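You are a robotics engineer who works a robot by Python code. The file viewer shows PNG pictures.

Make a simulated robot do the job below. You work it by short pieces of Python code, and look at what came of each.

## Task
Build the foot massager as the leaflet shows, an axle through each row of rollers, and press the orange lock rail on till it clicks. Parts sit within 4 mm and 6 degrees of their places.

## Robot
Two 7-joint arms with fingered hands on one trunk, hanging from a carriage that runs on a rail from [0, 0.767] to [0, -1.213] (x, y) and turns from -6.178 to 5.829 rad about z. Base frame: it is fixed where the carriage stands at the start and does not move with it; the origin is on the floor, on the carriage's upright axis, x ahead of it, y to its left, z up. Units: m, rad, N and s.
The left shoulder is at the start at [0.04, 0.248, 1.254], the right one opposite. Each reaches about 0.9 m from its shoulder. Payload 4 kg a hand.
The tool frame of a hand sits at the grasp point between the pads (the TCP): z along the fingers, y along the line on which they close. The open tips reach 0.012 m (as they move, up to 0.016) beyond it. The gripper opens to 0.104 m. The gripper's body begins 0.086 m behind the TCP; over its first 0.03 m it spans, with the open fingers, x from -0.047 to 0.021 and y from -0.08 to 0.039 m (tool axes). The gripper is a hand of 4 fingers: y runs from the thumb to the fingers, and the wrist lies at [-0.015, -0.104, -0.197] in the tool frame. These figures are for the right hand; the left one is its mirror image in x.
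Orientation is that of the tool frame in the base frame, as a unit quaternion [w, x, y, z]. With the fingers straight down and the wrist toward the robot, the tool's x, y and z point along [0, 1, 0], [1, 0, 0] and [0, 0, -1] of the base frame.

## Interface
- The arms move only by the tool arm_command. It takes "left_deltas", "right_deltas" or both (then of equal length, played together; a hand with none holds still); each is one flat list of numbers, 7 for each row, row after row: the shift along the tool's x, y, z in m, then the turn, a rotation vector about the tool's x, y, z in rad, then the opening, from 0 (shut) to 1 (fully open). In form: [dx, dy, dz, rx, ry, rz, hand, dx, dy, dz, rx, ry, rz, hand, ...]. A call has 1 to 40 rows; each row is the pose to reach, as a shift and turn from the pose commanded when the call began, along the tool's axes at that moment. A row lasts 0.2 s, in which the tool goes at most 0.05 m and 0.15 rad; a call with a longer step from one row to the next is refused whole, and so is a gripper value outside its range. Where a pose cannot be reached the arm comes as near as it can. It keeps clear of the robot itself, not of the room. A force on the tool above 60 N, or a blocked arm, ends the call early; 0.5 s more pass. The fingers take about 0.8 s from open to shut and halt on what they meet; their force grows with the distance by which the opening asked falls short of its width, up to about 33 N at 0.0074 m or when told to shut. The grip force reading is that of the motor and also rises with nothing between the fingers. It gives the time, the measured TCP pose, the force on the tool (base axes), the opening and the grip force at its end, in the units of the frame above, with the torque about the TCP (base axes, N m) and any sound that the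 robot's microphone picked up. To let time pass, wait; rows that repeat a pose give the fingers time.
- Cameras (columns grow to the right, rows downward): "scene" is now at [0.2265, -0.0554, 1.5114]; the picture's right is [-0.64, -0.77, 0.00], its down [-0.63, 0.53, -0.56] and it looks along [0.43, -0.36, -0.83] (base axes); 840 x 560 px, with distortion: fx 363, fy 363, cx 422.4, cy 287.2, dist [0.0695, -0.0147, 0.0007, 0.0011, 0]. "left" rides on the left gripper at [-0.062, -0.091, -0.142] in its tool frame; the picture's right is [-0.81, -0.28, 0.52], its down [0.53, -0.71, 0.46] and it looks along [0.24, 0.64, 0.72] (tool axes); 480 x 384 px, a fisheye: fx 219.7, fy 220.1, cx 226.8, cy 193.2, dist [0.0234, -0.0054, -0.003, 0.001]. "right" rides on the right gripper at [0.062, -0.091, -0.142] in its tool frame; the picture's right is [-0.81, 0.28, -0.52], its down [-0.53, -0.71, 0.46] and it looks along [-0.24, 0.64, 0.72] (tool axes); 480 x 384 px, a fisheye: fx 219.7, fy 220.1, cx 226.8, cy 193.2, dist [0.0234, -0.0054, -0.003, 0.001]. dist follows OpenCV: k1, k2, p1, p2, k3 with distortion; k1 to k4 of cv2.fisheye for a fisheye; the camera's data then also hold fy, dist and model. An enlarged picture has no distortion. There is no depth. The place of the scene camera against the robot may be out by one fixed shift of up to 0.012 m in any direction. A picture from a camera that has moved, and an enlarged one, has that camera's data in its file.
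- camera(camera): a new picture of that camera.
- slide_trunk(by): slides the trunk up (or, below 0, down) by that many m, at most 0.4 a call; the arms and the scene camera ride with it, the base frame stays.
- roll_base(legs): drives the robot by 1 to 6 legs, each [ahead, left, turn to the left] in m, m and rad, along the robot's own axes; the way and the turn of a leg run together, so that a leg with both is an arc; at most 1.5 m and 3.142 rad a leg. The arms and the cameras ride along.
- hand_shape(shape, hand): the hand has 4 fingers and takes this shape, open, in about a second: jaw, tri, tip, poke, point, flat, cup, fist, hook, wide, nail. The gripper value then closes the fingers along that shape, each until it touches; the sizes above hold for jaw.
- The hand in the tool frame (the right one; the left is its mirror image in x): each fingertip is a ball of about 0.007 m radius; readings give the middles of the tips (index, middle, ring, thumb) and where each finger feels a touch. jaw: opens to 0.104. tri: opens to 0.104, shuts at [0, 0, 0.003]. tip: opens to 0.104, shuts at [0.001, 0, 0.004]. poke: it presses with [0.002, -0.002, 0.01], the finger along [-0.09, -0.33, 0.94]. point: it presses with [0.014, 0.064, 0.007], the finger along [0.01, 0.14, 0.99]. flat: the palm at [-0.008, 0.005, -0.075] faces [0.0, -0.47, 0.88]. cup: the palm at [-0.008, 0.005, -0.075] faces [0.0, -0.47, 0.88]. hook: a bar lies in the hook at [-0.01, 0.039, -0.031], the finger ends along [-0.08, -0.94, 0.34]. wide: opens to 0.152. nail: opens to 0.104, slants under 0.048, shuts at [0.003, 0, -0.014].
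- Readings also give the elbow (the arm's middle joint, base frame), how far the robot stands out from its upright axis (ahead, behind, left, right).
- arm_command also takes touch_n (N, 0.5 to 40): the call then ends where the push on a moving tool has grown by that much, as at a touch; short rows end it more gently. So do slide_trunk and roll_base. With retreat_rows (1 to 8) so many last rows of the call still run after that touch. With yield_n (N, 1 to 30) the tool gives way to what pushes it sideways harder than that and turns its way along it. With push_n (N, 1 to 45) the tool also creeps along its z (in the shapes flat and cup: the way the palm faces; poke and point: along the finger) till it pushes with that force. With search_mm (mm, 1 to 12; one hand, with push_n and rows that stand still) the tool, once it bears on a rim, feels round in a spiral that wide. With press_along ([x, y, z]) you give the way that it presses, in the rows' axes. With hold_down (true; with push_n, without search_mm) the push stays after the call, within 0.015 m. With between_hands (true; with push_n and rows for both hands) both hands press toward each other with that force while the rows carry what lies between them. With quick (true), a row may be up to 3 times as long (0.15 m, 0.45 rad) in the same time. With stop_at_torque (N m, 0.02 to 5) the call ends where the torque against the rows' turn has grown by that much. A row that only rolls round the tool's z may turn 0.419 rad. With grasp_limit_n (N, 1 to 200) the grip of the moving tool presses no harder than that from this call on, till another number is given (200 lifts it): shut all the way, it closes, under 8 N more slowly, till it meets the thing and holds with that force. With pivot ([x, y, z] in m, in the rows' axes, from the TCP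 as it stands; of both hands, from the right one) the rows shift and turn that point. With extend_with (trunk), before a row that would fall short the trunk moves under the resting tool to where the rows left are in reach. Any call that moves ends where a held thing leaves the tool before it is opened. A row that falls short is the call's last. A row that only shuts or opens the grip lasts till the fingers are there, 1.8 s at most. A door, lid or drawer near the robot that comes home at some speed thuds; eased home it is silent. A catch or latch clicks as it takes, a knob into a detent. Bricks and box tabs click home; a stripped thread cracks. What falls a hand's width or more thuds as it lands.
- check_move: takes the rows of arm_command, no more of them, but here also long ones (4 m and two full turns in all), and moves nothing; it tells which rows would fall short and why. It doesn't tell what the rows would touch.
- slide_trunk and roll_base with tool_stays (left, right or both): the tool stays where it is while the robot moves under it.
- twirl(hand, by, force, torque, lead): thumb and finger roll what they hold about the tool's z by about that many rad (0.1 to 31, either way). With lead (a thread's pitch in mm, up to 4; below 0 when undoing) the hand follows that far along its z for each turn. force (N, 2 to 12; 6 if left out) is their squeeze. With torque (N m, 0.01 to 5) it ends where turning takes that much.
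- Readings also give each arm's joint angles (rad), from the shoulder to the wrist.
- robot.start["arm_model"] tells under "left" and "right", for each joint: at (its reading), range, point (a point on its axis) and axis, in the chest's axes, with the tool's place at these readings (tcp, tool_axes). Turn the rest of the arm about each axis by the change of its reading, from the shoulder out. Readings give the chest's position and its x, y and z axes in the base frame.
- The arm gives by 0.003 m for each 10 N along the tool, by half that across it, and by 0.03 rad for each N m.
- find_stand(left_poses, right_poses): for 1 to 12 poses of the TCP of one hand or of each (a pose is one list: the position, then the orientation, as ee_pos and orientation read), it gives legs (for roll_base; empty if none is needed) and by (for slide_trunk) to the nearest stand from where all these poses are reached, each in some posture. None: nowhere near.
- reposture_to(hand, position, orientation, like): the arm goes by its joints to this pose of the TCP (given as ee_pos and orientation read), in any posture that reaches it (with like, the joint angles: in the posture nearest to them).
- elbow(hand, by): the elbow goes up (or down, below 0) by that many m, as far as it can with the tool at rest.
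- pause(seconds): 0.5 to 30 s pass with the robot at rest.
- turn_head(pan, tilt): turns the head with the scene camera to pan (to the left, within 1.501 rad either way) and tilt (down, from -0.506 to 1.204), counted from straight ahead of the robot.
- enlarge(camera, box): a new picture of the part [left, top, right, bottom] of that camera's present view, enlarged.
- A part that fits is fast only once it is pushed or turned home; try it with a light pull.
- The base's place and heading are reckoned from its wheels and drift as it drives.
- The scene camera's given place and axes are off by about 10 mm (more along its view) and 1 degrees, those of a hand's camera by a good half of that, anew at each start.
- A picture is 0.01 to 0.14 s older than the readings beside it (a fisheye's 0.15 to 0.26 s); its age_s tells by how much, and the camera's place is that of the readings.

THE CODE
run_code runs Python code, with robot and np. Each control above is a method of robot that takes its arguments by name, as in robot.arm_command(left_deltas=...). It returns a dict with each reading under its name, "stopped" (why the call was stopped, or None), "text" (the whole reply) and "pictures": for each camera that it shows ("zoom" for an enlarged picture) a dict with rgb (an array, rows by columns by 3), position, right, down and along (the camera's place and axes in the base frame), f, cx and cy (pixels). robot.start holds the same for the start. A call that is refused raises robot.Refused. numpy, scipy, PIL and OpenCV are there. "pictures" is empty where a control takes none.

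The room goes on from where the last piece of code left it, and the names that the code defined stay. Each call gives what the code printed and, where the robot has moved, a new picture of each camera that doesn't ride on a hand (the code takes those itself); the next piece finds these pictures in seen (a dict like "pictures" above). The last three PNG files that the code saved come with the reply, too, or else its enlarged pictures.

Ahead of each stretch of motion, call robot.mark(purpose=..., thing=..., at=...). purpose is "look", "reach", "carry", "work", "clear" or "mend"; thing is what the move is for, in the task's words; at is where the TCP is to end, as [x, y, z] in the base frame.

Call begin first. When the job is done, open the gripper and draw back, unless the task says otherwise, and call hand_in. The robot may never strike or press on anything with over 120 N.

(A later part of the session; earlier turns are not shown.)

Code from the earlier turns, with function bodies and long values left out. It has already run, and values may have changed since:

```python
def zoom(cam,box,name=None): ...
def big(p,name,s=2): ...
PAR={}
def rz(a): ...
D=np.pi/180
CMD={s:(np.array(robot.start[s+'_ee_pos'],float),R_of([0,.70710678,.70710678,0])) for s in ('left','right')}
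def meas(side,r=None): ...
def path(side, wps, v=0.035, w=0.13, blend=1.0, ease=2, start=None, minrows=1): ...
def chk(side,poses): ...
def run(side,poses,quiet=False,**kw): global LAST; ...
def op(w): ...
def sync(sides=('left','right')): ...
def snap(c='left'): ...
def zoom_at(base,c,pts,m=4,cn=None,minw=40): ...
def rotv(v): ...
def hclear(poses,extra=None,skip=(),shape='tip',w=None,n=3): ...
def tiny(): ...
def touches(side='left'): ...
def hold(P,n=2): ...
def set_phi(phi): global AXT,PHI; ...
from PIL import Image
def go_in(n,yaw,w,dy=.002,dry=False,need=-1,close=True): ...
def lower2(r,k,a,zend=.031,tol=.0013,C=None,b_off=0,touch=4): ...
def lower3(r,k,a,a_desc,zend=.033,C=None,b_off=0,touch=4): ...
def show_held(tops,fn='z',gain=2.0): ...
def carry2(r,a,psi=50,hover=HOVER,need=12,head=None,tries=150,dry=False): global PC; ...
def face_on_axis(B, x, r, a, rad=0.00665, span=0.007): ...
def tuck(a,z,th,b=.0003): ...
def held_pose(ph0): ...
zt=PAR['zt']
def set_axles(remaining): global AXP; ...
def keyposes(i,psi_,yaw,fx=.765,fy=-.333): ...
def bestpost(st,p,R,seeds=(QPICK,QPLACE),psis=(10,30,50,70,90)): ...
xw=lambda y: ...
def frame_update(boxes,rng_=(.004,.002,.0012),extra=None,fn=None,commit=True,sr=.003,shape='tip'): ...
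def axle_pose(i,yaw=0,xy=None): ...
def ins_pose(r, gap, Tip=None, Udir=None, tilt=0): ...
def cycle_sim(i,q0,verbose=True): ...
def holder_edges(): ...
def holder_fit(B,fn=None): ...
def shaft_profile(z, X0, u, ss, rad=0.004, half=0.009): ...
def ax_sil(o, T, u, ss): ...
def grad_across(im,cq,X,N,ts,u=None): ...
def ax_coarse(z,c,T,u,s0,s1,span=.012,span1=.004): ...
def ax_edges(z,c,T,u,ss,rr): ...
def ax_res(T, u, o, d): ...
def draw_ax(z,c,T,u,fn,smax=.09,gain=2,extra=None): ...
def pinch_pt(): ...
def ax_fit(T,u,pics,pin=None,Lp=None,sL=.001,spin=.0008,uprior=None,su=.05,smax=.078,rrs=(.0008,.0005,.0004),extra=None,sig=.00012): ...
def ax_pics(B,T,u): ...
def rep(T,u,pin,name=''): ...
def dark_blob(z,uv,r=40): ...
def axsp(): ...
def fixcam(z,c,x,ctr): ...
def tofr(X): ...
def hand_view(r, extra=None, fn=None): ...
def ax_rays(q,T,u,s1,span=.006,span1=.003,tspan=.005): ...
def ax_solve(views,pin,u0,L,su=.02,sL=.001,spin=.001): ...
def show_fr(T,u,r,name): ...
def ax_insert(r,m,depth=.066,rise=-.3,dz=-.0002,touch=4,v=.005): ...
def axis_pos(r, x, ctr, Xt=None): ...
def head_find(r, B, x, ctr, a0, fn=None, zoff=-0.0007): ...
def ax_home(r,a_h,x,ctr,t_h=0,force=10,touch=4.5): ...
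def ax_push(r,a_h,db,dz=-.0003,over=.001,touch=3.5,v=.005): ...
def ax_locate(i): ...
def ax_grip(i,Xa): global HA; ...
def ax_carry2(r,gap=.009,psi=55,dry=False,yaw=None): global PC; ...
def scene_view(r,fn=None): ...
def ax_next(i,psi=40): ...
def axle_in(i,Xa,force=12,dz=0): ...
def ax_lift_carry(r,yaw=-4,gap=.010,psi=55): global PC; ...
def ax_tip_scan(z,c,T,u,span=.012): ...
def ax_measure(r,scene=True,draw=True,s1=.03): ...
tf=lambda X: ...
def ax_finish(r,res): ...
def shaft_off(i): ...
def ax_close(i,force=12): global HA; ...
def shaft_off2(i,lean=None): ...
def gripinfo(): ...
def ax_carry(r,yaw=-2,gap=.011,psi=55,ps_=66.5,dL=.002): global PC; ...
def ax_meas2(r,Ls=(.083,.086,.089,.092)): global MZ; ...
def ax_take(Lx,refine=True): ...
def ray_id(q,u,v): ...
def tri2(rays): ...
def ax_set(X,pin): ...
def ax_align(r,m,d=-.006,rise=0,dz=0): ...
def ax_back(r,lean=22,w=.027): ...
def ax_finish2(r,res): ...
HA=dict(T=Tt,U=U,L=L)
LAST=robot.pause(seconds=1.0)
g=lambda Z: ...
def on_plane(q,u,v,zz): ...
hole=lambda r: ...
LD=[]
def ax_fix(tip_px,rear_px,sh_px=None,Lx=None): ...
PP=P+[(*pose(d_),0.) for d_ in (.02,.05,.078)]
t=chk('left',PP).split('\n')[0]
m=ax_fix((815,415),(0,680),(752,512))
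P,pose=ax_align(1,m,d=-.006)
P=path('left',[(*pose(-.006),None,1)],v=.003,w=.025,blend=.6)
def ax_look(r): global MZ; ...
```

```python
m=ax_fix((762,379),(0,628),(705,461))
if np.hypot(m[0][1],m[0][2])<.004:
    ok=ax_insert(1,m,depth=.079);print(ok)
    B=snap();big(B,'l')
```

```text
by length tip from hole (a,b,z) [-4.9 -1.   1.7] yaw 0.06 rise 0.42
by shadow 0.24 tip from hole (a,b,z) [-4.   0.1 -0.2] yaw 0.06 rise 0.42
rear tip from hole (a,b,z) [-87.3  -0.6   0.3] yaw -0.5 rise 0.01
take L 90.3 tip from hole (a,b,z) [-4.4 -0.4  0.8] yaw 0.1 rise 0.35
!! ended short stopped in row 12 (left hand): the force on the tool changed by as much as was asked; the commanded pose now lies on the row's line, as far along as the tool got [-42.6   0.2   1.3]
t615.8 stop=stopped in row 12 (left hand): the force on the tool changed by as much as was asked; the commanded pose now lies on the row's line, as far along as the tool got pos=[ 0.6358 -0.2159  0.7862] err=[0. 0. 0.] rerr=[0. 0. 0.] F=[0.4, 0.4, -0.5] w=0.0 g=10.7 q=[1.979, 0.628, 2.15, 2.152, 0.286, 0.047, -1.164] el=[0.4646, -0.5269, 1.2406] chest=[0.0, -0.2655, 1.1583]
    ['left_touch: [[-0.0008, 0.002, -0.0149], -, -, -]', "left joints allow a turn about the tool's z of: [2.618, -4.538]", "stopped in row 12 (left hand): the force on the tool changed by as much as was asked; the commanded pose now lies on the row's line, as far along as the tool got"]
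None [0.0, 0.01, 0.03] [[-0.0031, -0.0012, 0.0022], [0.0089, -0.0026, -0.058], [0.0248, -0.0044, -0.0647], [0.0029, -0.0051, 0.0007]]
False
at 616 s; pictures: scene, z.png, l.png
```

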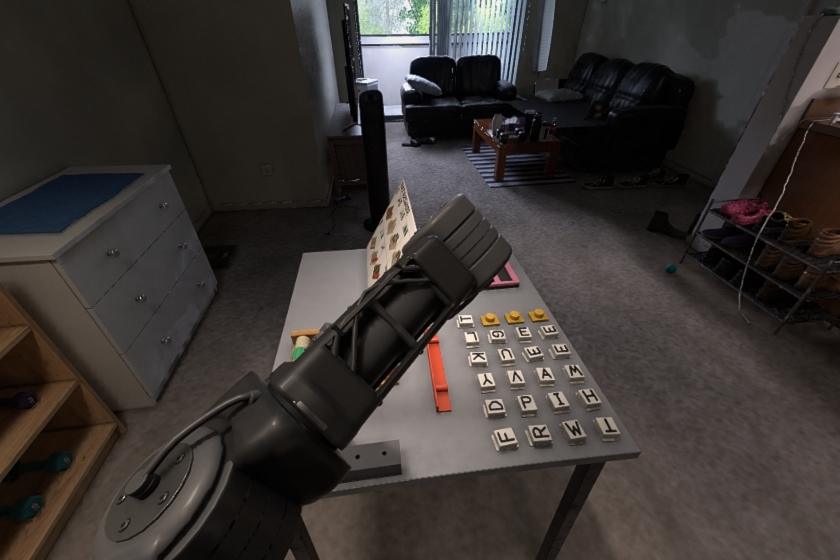

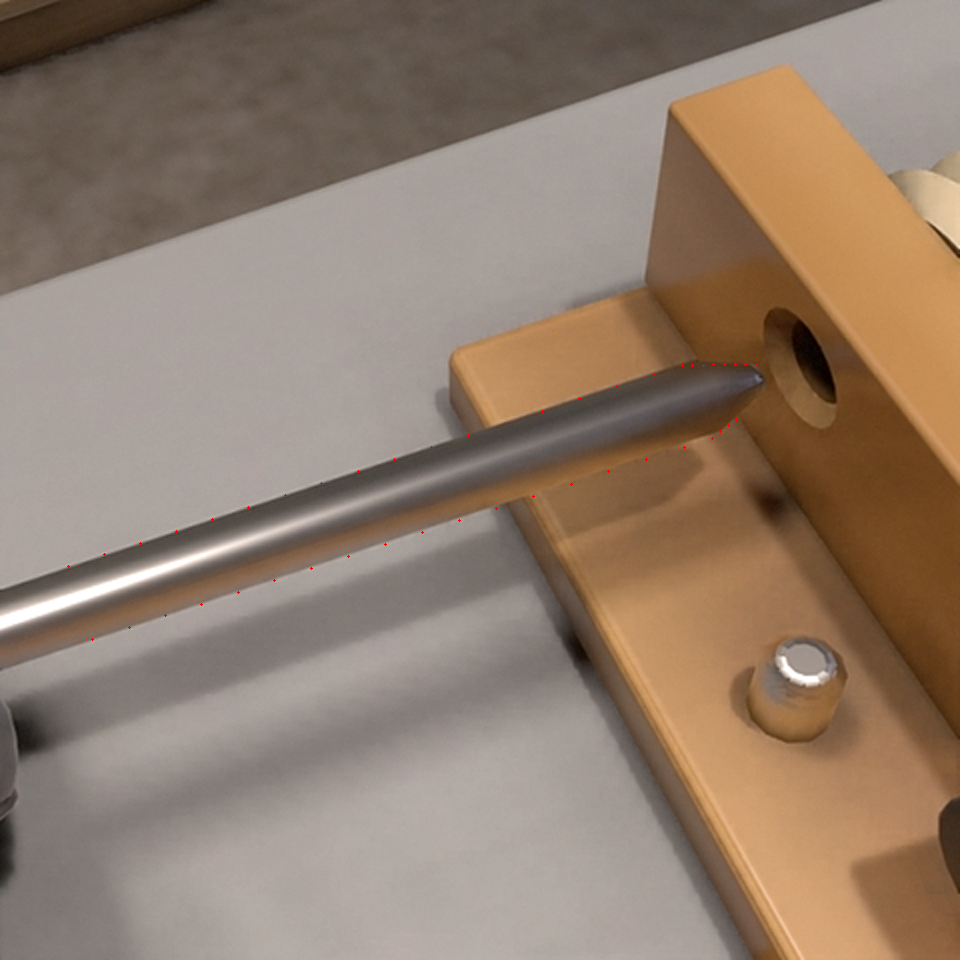

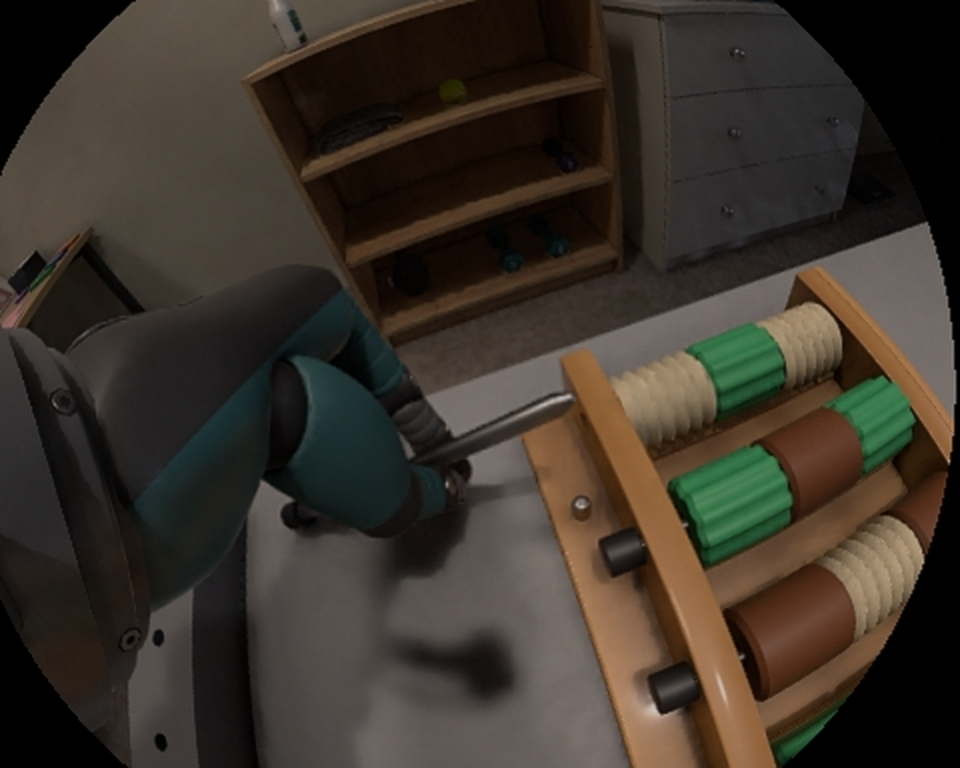

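```python
print(LAST['text'][-900:])
B,x,ctr=hand_view(1)
Zt=zoom('left',[200,160,320,260]);Zh=zoom('left',[110,210,270,360])
g=lambda Z,k=1.6:np.clip(255*(Z['rgb']/255.*k)**.8,0,255).astype(np.uint8)
Image.fromarray(g(Zt)).resize((960,960),Image.LANCZOS).save('z.png');Image.fromarray(g(Zh,2)).resize((960,960),Image.LANCZOS).save('z2.png')
qt=fixcam(Zt,'left',x,ctr);qh=fixcam(Zh,'left',x,ctr)
```

```text
.0, 1.0, 0.013, 0.001]
right_wrist_force: [0.1, 0.6, -0.7]
right_torque: [0.02, 0.0, 0.01]
right_width: 0.1018
right_finger_force: 0.0
right_shape: tri
right_fingertips: [[0.0092, 0.058, 0.0033], [-0.0092, 0.0591, 0.0042], [-0.0248, -0.0079, -0.0545], [-0.0003, -0.0599, 0.002]]
right_joint angles: [-0.731, 2.346, 0.463, 2.33, 0.878, -0.815, 1.738]
right_elbow: [-0.4669, -0.4949, 1.3138]
left joints allow a turn about the tool's z of: [2.618, -4.538]
trunk travel left (down, up): [-0.36, 0.403]
robot x, y, heading: [0.0008, -0.2652, -1.546]
stands out: [0.539, 0.094, 0.673, 0.55]
chest position: [0.0, -0.2655, 1.1583]
chest axes: [[0.0251, -0.9997, 0.0], [0.9997, 0.0251, -0.0001], [0.0001, 0.0, 1.0]]
head pan, tilt: [1.421, 0.62]
stopped in row 12 (left hand): the force on the tool changed by as much as was asked; the commanded pose now lies on the row's line, as far along as the tool got
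hand: frame at [0.7 0.6 1. ] turn [-0.02 -0.04 -0.16] sd [0.1 0.3 0.4] 444 0.11
at 616 s; pictures: z.png, z2.png
```

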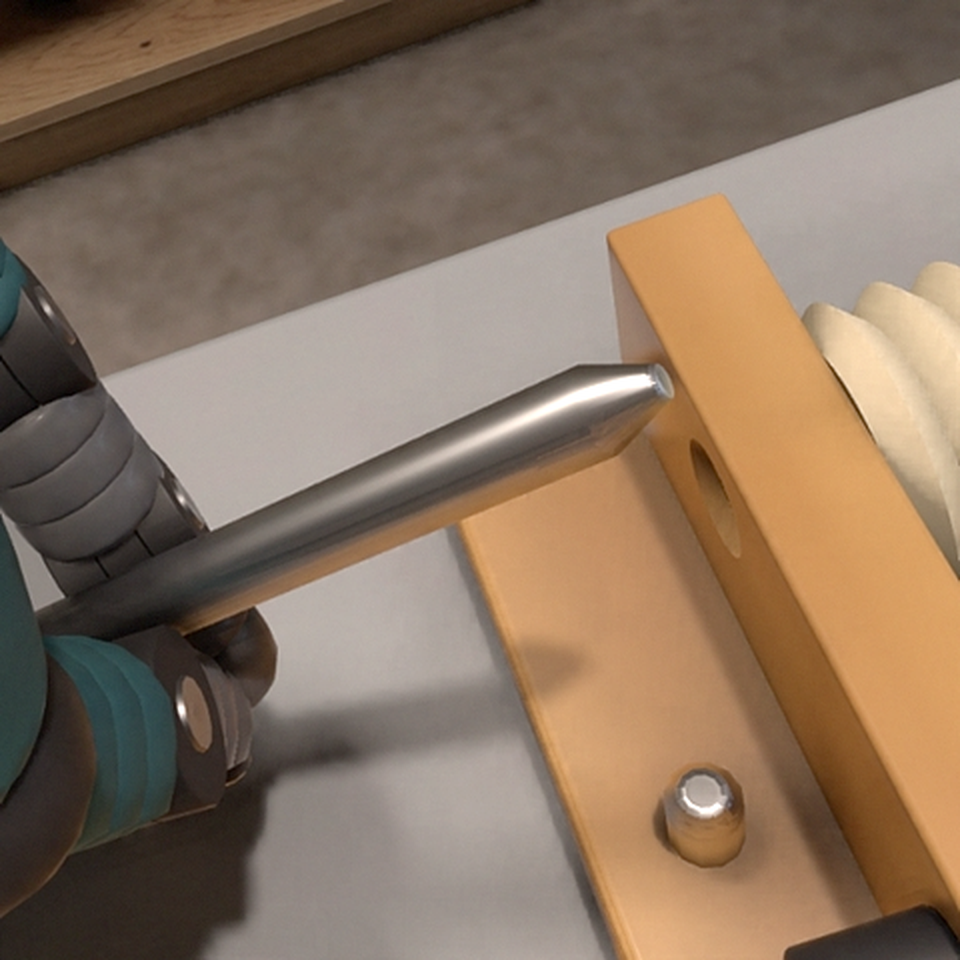

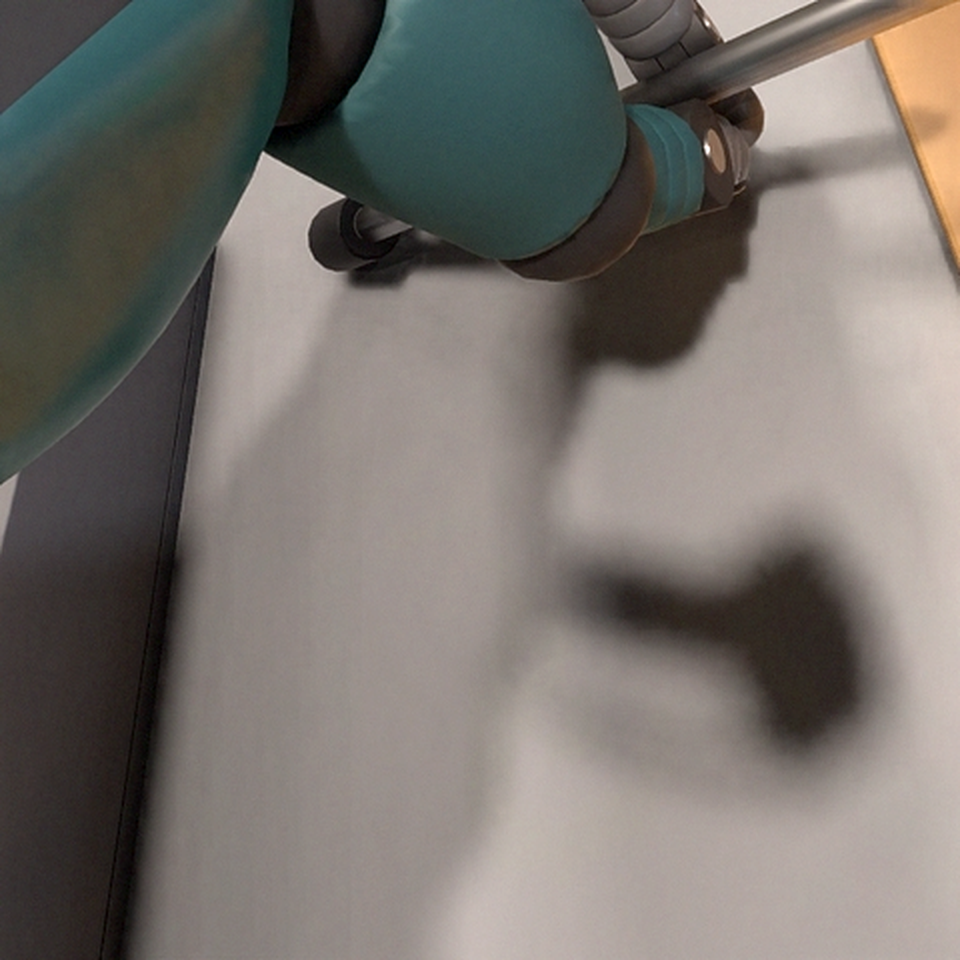

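```python
p,R=meas('left');Ri=rotv(x[3:]).T;tf=lambda X:Ri@(X-ctr-x[:3])+ctr
fr=lambda X:((tofr(X)-[-PAR['G']-PAR['Tn'],2*PAR['P'],0])*1000).round(1)
o,d=ray_id(qt,660/2,382/2);Sh=on_plane(qt,586/2,660/2,zt+PAR['Hb']);dl=np.mean(LD,0);Xs,e=tri2([(o,d),(Sh,dl/np.linalg.norm(dl))]);Xs=o+d*((Xs-o)@d);print('tip by shadow',fr(Xs),e)
Hu=on_plane(qh,369/2,226/2,zt+.0072*np.cos(25*D)+.0125*np.sin(25*D));print('head underside',fr(Hu),'dist',np.linalg.norm(Xs-Hu))
b=(o-Hu)@d;c=np.sum((o-Hu)**2)-.1465**2;ts=[-b-np.sqrt(b*b-c),-b+np.sqrt(b*b-c)];print([fr(o+t*d) for t in ts])
Xt=min([o+t*d for t in ts],key=lambda X:np.linalg.norm(X-Xs));ua=(Xt-Hu)/.1465;print('slope',np.degrees(np.arcsin(ua[2])),'yaw',np.degrees(np.arctan2(ua[1],ua[0]))-PAR['fyaw']/D)
ft=np.array(LAST['left_fingertips']);print('index',fr(tf(p+R@ft[0])),'thumb',fr(tf(p+R@ft[3])),'touch',fr(tf(p+R@np.array([-.0008,.002,-.0149]))))
Xc=tf(p+R@ft[[0,3]].mean(0));s=(Xt-Xc)@ua;print('cradle from tip',s,'shaft there',fr(Xt-s*ua),'in tool',R.T@Ri.T@(Xt-s*ua-tf(p)))
draw_ax(qt,'id',Xt,ua,'z',smax=.09,gain=1.4);draw_ax(qh,'id',Xt,ua,'z2',smax=.148,gain=1.8);print(R.round(3))
```

```text
tip by shadow [-10.2 -15.6  80.5] [np.float64(1.65), np.float64(1.65)]
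head underside [-139.2   15.7   11.8] dist 0.14948114214448413
[array([ -8.5, -10.4,  72.6]), array([ 6. , 34.2,  5.9])]
slope 24.522356092972792 yaw -11.258632550308212
index [-54.8  -1.3  33.2] thumb [-60.7  -5.6  32.9] touch [-62.1   1.3  48.9]
cradle from tip 0.06162568228170761 shaft there [-63.4   0.6  47. ] in tool [ 0.0010539   0.00137794 -0.01346108]
[[-0.955 -0.079  0.286]
 [-0.075  0.997  0.027]
 [-0.287  0.005 -0.958]]
at 616 s; pictures: z.png, z2.png
```

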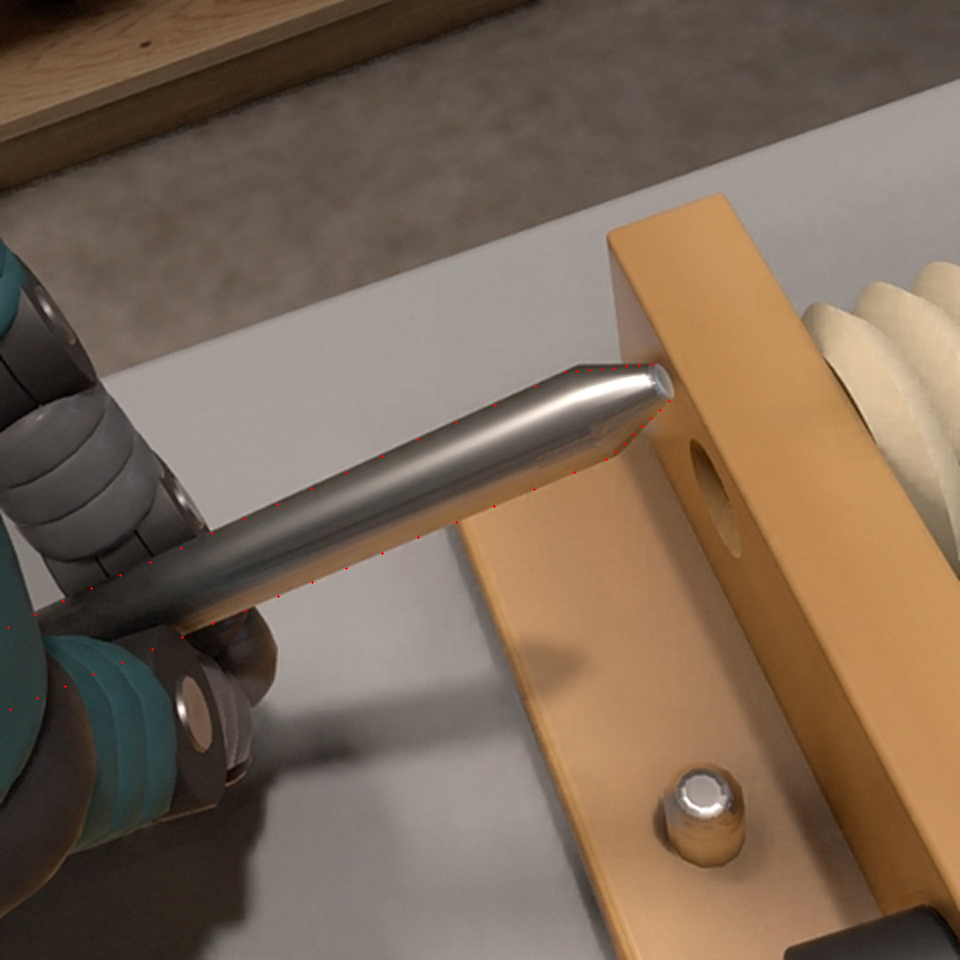

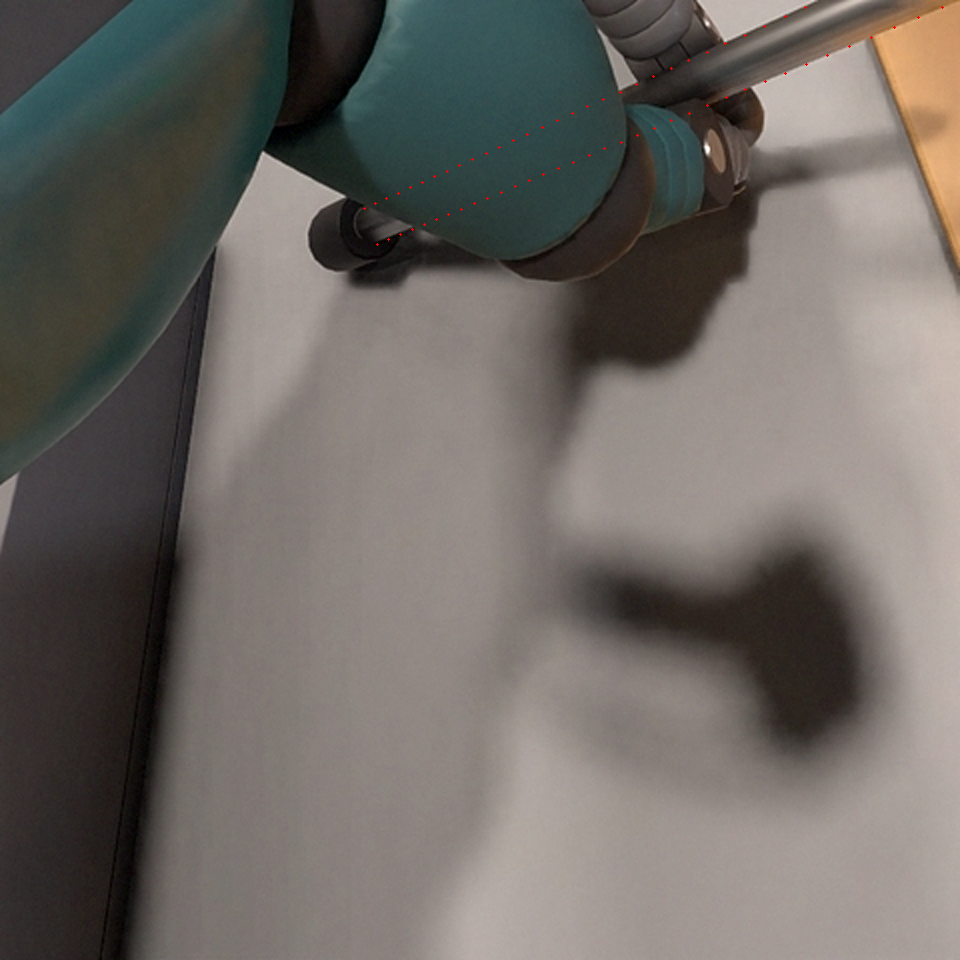

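```python
sync();pc,Rc=CMD['left'];Rz=rz(PAR['fyaw'])
p1=pc+Rz@np.array([-.005,.002,-.006]);p2=pc+Rz@np.array([-.010,.005,-.0205])
robot.mark(purpose='mend',thing='axle',at=p2.tolist())
P=path('left',[(p1,Rc,0.),(p2,Rc,0.)],v=.005,blend=.6);print(len(P),chk('left',P).split('\n')[0])
ok=run('left',hold(P,2),touch_n=3,grasp_limit_n=6);print(LAST['left_fingertips'])
def loose_look():
    global qt,qh,x,ctr,tf
    B,x,ctr=hand_view(1);Ri=rotv(x[3:]).T;tf=lambda X:Ri@(X-ctr-x[:3])+ctr
    Zt=zoom('left',[200,160,320,260]);Zh=zoom('left',[110,210,230,310]);big(B,'l')
    Image.fromarray(g(Zt)).resize((960,960),Image.LANCZOS).save('z.png');Image.fromarray(g(Zh,2)).resize((960,960),Image.LANCZOS).save('z2.png')
    qt=fixcam(Zt,'left',x,ctr);qh=fixcam(Zh,'left',x,ctr);p,R=meas('left');ft=np.array(LAST['left_fingertips']);print('index',fr(tf(p+R@ft[0])),'thumb',fr(tf(p+R@ft[3])))
loose_look()
```

```text
6 every row is in reach
t617.5 stop=None pos=[ 0.6284 -0.2117  0.7652] err=[ 2.6 -0.7 -0.5] rerr=[0. 0. 0.] F=[-0.2, -0.1, -0.5] w=0.0 g=5.6 q=[1.916, 0.66, 2.218, 2.142, 0.298, 0.002, -1.14] el=[0.4715, -0.5266, 1.226] chest=[0.0, -0.2655, 1.1582]
    ['left_touch: [[-0.001, 0.0021, -0.0139], -, -, -]', "left joints allow a turn about the tool's z of: [5.585, -4.538]"]
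[[-0.0018, 0.0006, 0.0014], [0.0089, -0.0026, -0.058], [0.0248, -0.0044, -0.0647], [0.0028, -0.006, 0.0019]]
hand: frame at [1.4 0.3 1.3] turn [ 0.01 -0.05 -0.31] sd [0.1 0.2 0.3] 400 0.11
index [-64.4   4.8  12.4] thumb [-68.2  -2.1  10.5]
at 618 s; pictures: scene, l.png, z.png, z2.png
```

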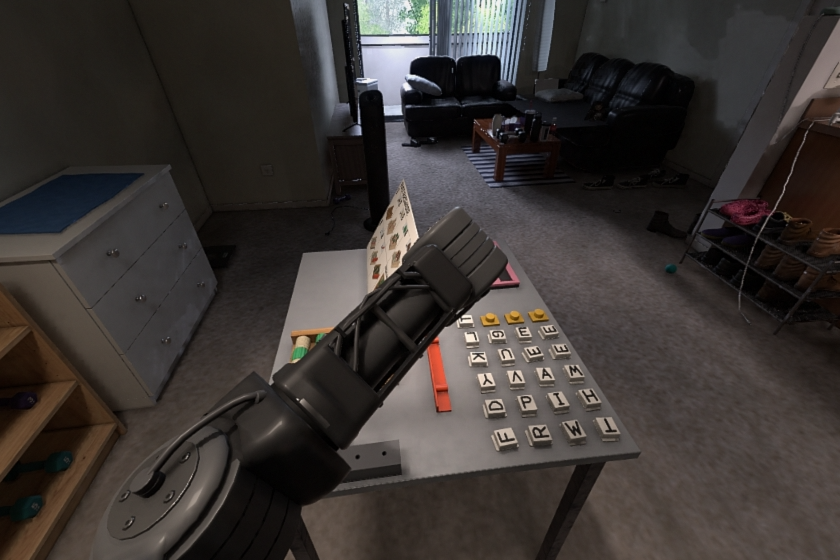

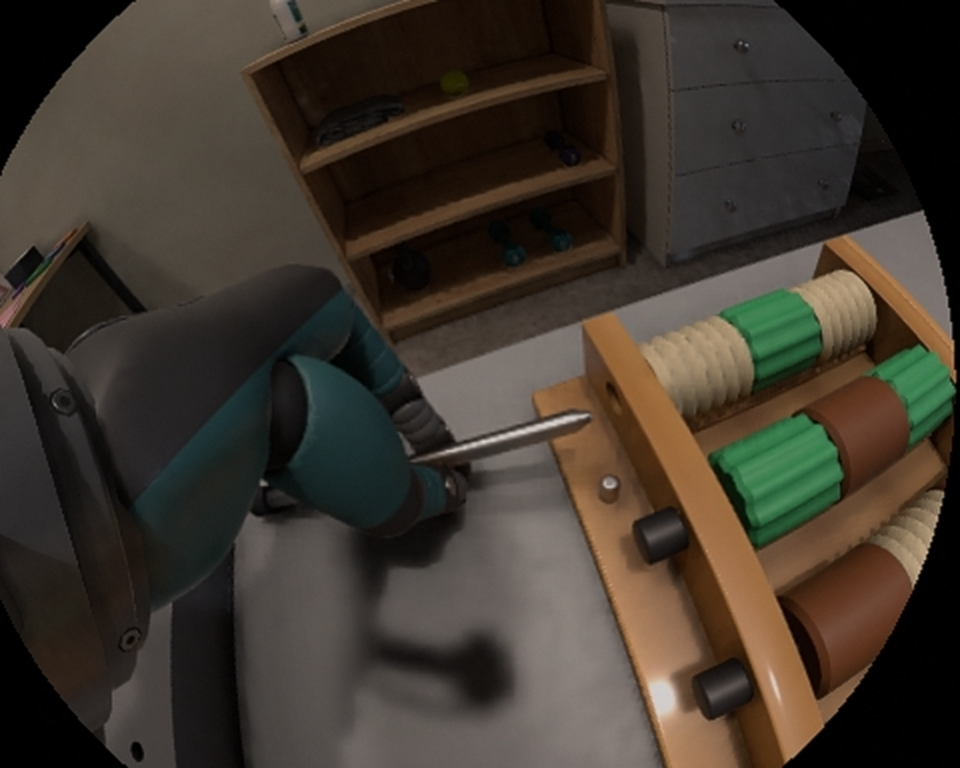

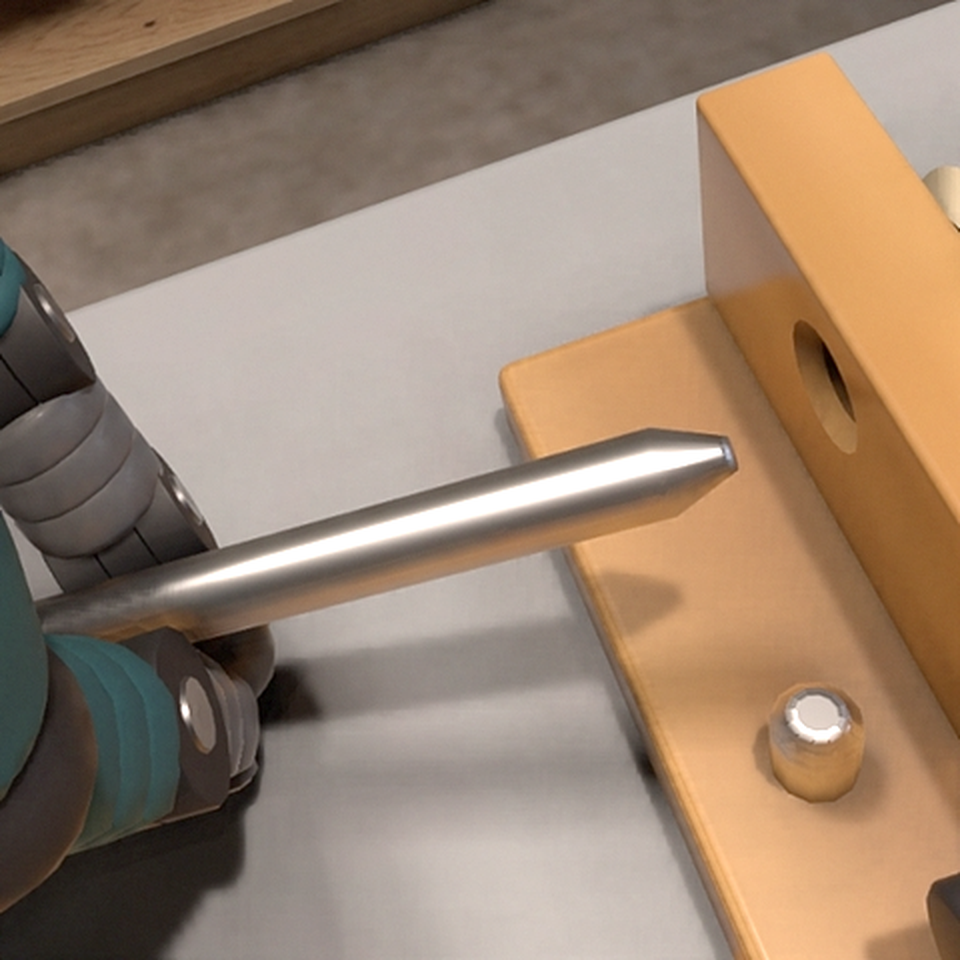

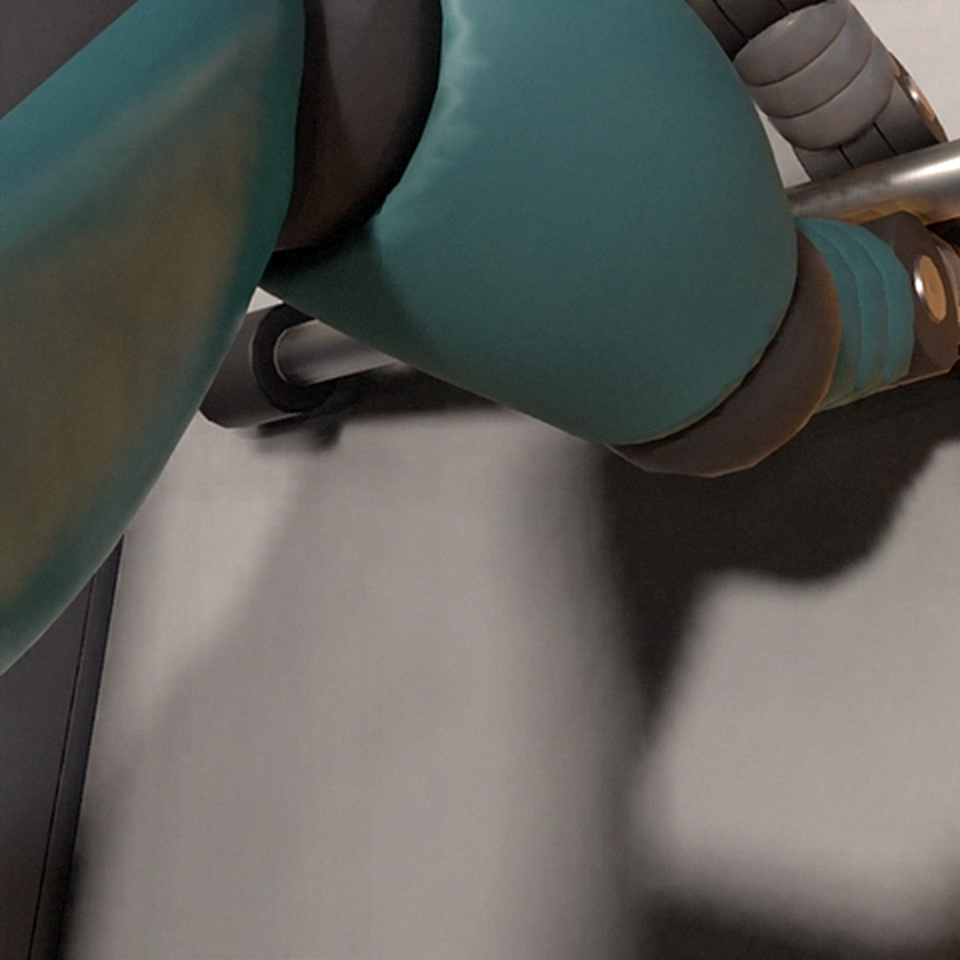

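```python
def loose_pose(tip_px,head_px,sh_px=None,slope=11):
    p,R=meas('left');o,d=ray_id(qt,tip_px[0]/2,tip_px[1]/2);Xs=None
    if sh_px:
        Sh=on_plane(qt,sh_px[0]/2,sh_px[1]/2,zt+PAR['Hb']);dl=np.mean(LD,0);Xs,e=tri2([(o,d),(Sh,dl/np.linalg.norm(dl))]);Xs=o+d*((Xs-o)@d);print('tip by shadow',fr(Xs),e)
    Hu=on_plane(qh,head_px[0]/2,head_px[1]/2,zt+.0072*np.cos(slope*D)+.0125*np.sin(slope*D));print('head underside',fr(Hu))
    b=(o-Hu)@d;c=np.sum((o-Hu)**2)-.1465**2;q_=np.sqrt(max(b*b-c,0));ts=[-b-q_,-b+q_];print([fr(o+t*d) for t in ts]);return Xs,Hu,[o+t*d for t in ts],(o,d)
Xs,Hu,cands,ray=loose_pose((730,453),(296,355),(684,597))
ua=(Xs-Hu)/np.linalg.norm(Xs-Hu);print(np.linalg.norm(Xs-Hu),'slope',np.degrees(np.arcsin(ua[2])),'yaw',np.degrees(np.arctan2(ua[1],ua[0]))-PAR['fyaw']/D)
p,R=meas('left');print('touch',fr(tf(p+R@touches()[0])));tiny()
```

```text
tip by shadow [-14.1 -12.4  46.3] [np.float64(0.44), np.float64(0.44)]
head underside [-155.2   20.     9.5]
[array([-10.3,  -2.7,  29.9]), array([-10.3,  -2.7,  29.9])]
0.1493463685458544 slope 14.276771105951424 yaw -12.930120671938662
touch [-69.7   5.8  26.8]
at 618 s; pictures: t.png
```

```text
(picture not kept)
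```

```python
pc,Rc=CMD['left']
ok=run('left',[(pc,Rc,op(w_)) for w_ in (.0035,.007,.0105,.014,.014,.014,.014)]);print(LAST['left_fingertips']);print([l for l in LAST['text'].split('\n') if 'sound' in l.lower()])
loose_look()
```

```text
t619.9 stop=None pos=[ 0.6285 -0.2118  0.7654] err=[ 2.7 -0.8 -0.3] rerr=[0. 0. 0.] F=[-0.2, 0.8, -0.2] w=0.0153 g=0.0 q=[1.918, 0.658, 2.218, 2.142, 0.298, 0.002, -1.14] el=[0.4715, -0.5266, 1.226] chest=[0.0, -0.2655, 1.1582]
    ["left joints allow a turn about the tool's z of: [5.585, -4.538]"]
[[-0.0014, 0.0138, 0.0045], [0.0087, -0.004, -0.0469], [0.0247, -0.0068, -0.0552], [-0.0006, -0.0146, 0.0025]]
[]
hand: frame at [1.3 0.2 1.3] turn [ 0.03 -0.03 -0.3 ] sd [0.1 0.2 0.3] 399 0.11
index [-64.8  18.    9.5] thumb [-63.9 -10.4  11.1]
at 620 s; pictures: scene, l.png, z.png, z2.png
```

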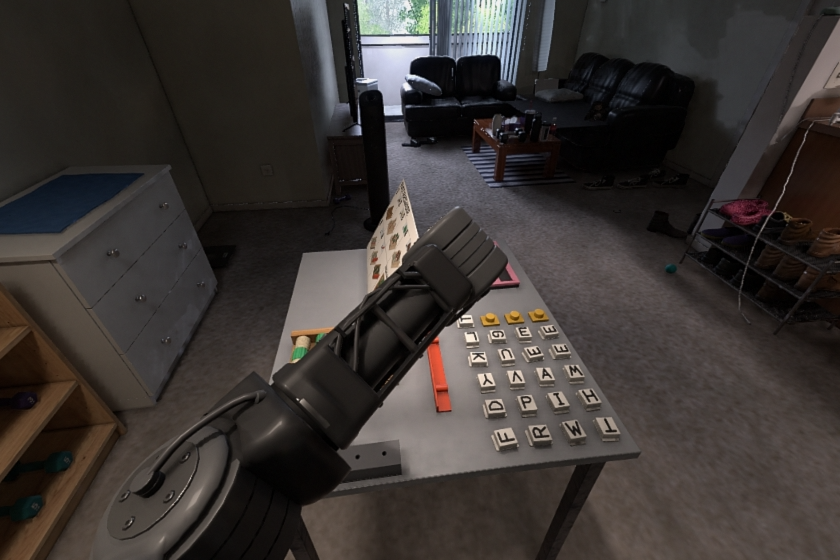

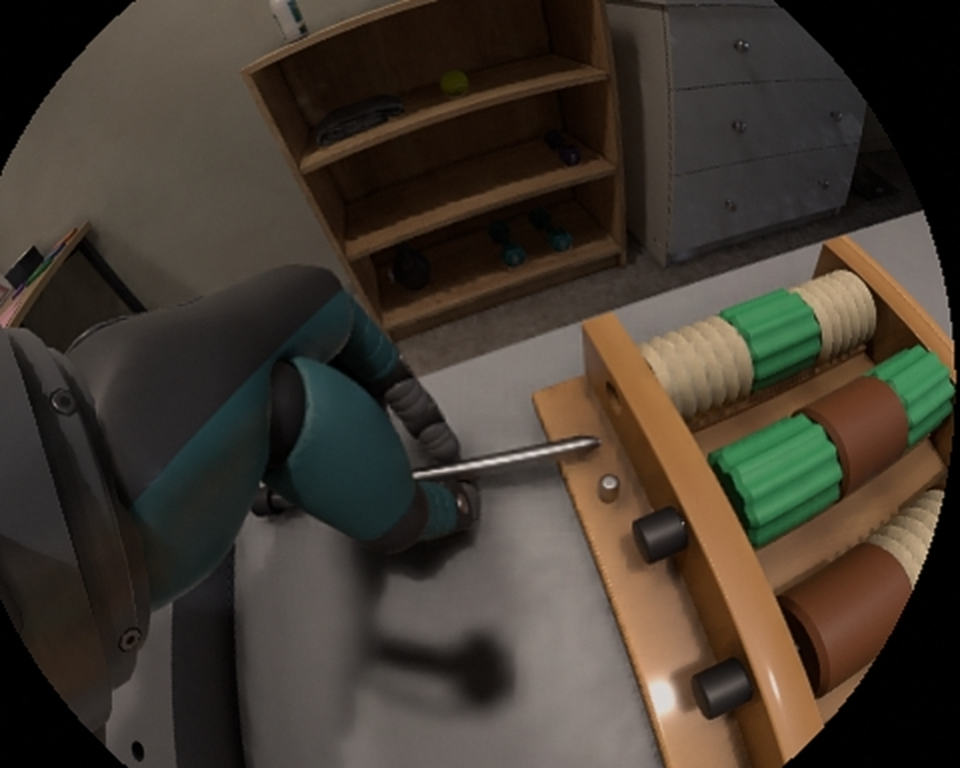

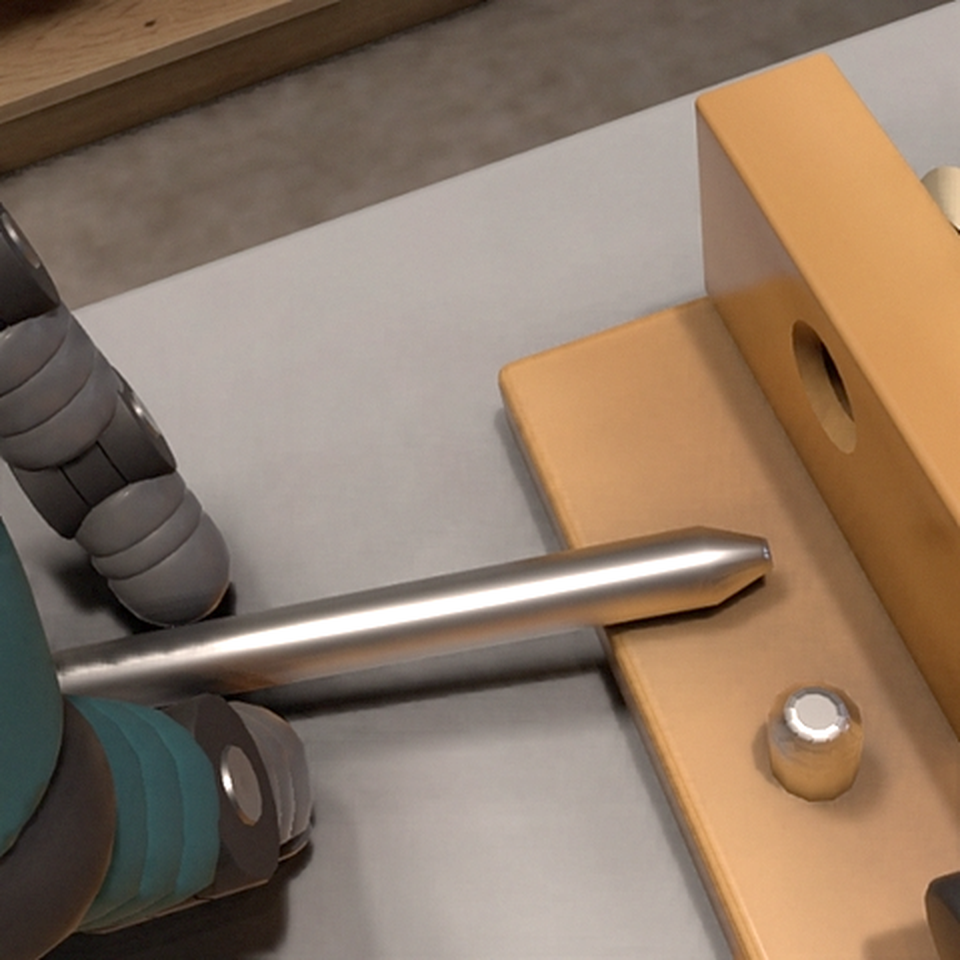

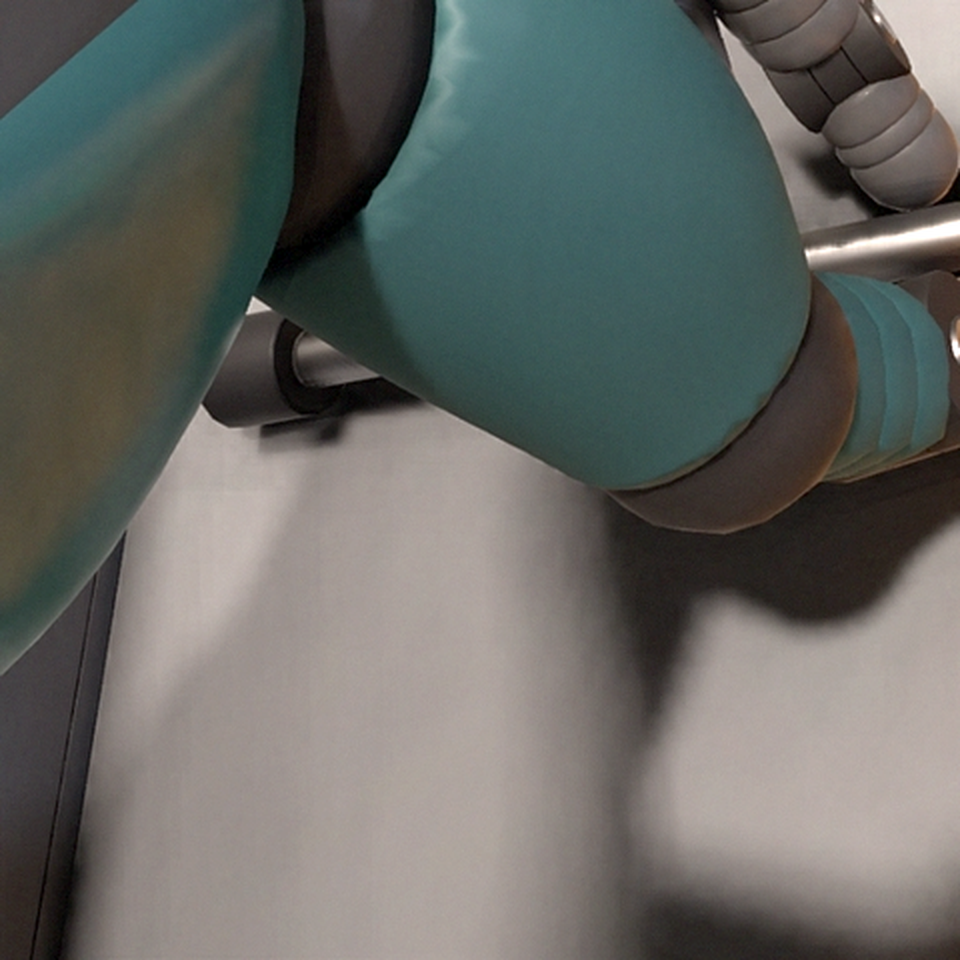

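```python
Xt=on_plane(qt,768/2,555/2,zt+.0169);Hu=on_plane(qh,311/2,361/2,zt+.008);ua=(Xt-Hu)/np.linalg.norm(Xt-Hu);print('tip',fr(Xt),'head',fr(Hu),np.linalg.norm(Xt-Hu),'slope',np.degrees(np.arcsin(ua[2])),'yaw',np.degrees(np.arctan2(ua[1],ua[0])))
draw_ax(qt,'id',Xt,ua,'z',smax=.07,gain=1.4)
AXL=(Xt,ua);yawa=np.arctan2(ua[1],ua[0]);lean=25*D
Rg=rz(yawa)@np.array([[-np.cos(lean),0,np.sin(lean)],[0,1,0],[-np.sin(lean),0,-np.cos(lean)]])
Xg=Xt-.091*ua;BALL=np.array([-.001,-.0007,.0033])
p,R=meas('left');pc,Rc=CMD['left'];off=pc-tf(p)   # commanded minus true
pg=Xg+[0,0,.001]-Rg@BALL+off
P=path('left',[(pg,Rg,op(.02))],v=.008,w=.06,blend=.6);print(len(P),pg-pc,chk('left',P).split('\n')[0],hclear(P,w=.02,n=4))
for p_,R_,o_ in P:
    bi=tf(p)+(p_-pc)+R_@np.array([-.0014,.016,.004]);bt=tf(p)+(p_-pc)+R_@np.array([-.0006,-.0165,.0025]);n_=np.cross([0,0,1],ua);print(((bi-Xt)@n_*1000).round(1),((bt-Xt)@n_*1000).round(1),((bi[2]-zt)*1000).round(1))
```

```text
tip [-8.5 -7.2 16.9] head [-153.9   19.3    8. ] 0.14800852937780706 slope 3.447370531270627 yaw -9.919480139459605
6 [-0.03371716  0.00592142  0.00164641] every row is in reach [(2, 'table', 0, 4), (28, 'holder', 5, 22), (35, 'base', 0, 4), (60, 'nearwall', 0, 4)]
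16.8 -15.1 10.2
16.9 -15.3 10.5
16.9 -15.5 10.9
16.8 -15.6 11.3
16.7 -15.7 11.7
16.7 -15.8 12.0
at 620 s; pictures: scene, z.png
```

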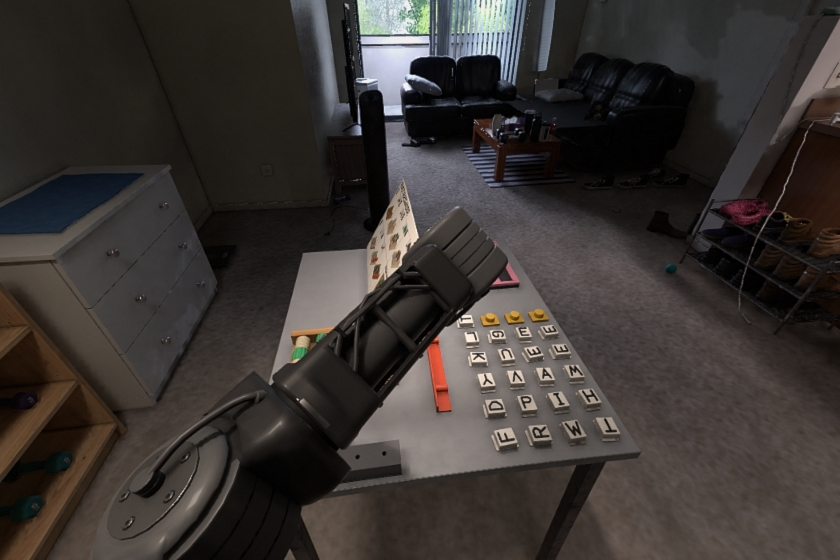

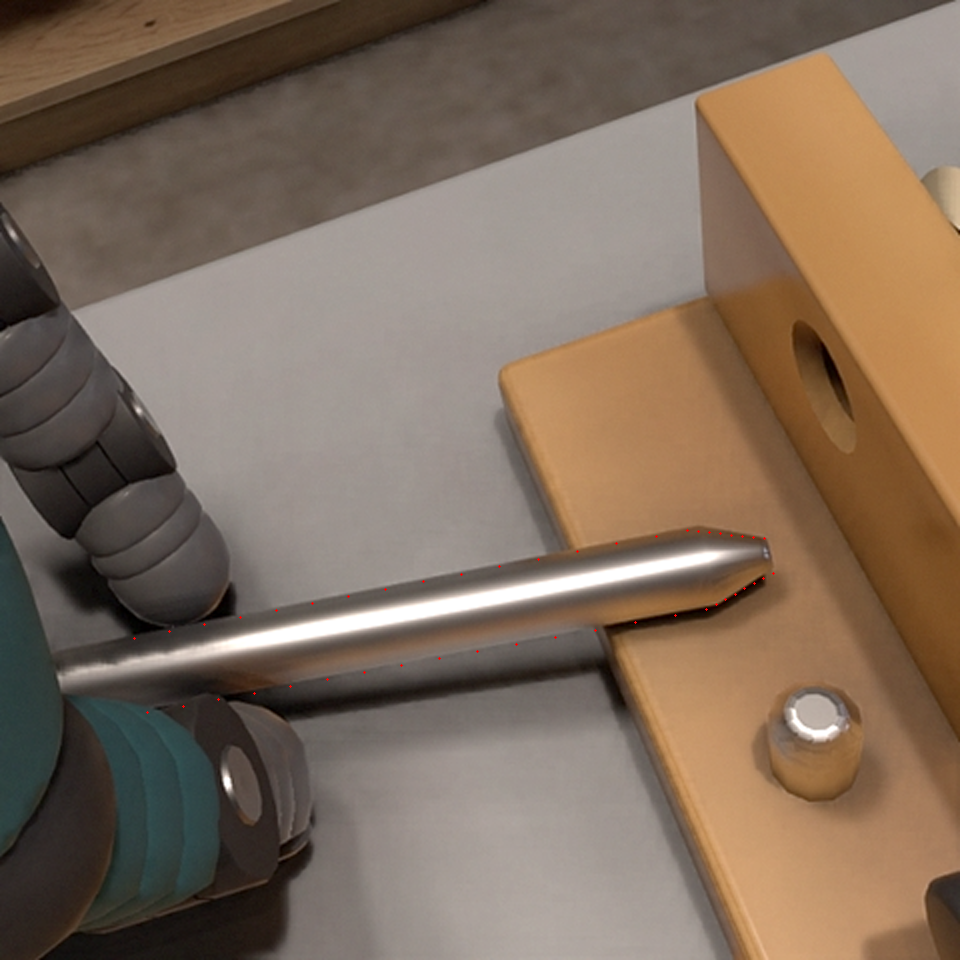

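```python
P=[(p_+[0,0,dz_],R_,o_) for (p_,R_,o_),dz_ in zip(P,(.001,.0015,.0015,.001,.0005,0))]
robot.mark(purpose='mend',thing='axle',at=pg.tolist())
ok=run('left',hold(P,2),touch_n=3);print(LAST['left_fingertips'])
def shaft_rel():
    global qt,x,ctr,tf
    B,x,ctr=hand_view(1);Ri=rotv(x[3:]).T;tf=lambda X:Ri@(X-ctr-x[:3])+ctr;p,R=meas('left');Xt,ua=AXL
    qt=fixcam(zoom('left',[200,160,330,270]),'left',x,ctr);draw_ax(qt,'id',Xt,ua,'z',smax=.1,gain=1.4)
    Xb=tf(p+R@BALL);s=(Xt-Xb)@ua;d=Xt-s*ua-Xb;n_=np.cross([0,0,1],ua);print('L',round(s*1000,1),'shaft from ball centre: side',round(d@n_*1000,1),'up',round(d[2]*1000,1));return s,d
s,d=shaft_rel()
```

```text
t622.0 stop=None pos=[ 0.5922 -0.205   0.7671] err=[ 0.2  0.1 -0.2] rerr=[-0.  -0.3  0.3] F=[-0.1, -0.1, -1.3] w=0.0212 g=0.1 q=[1.824, 0.665, 2.351, 2.351, 0.291, -0.527, -1.131] el=[0.4746, -0.5326, 1.1993] chest=[0.0002, -0.2655, 1.1582]
    ["left joints allow a turn about the tool's z of: [2.269, -4.887]"]
[[0.0, 0.0155, 0.0025], [0.0087, -0.004, -0.0469], [0.0247, -0.0068, -0.0552], [0.0007, -0.0189, 0.0033]]
hand: frame at [1.3 0.5 1.8] turn [-0.    0.13 -0.32] sd [0.2 0.2 0.3] 454 0.12
L 93.5 shaft from ball centre: side 0.1 up -0.4
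at 622 s; pictures: scene, z.png
```

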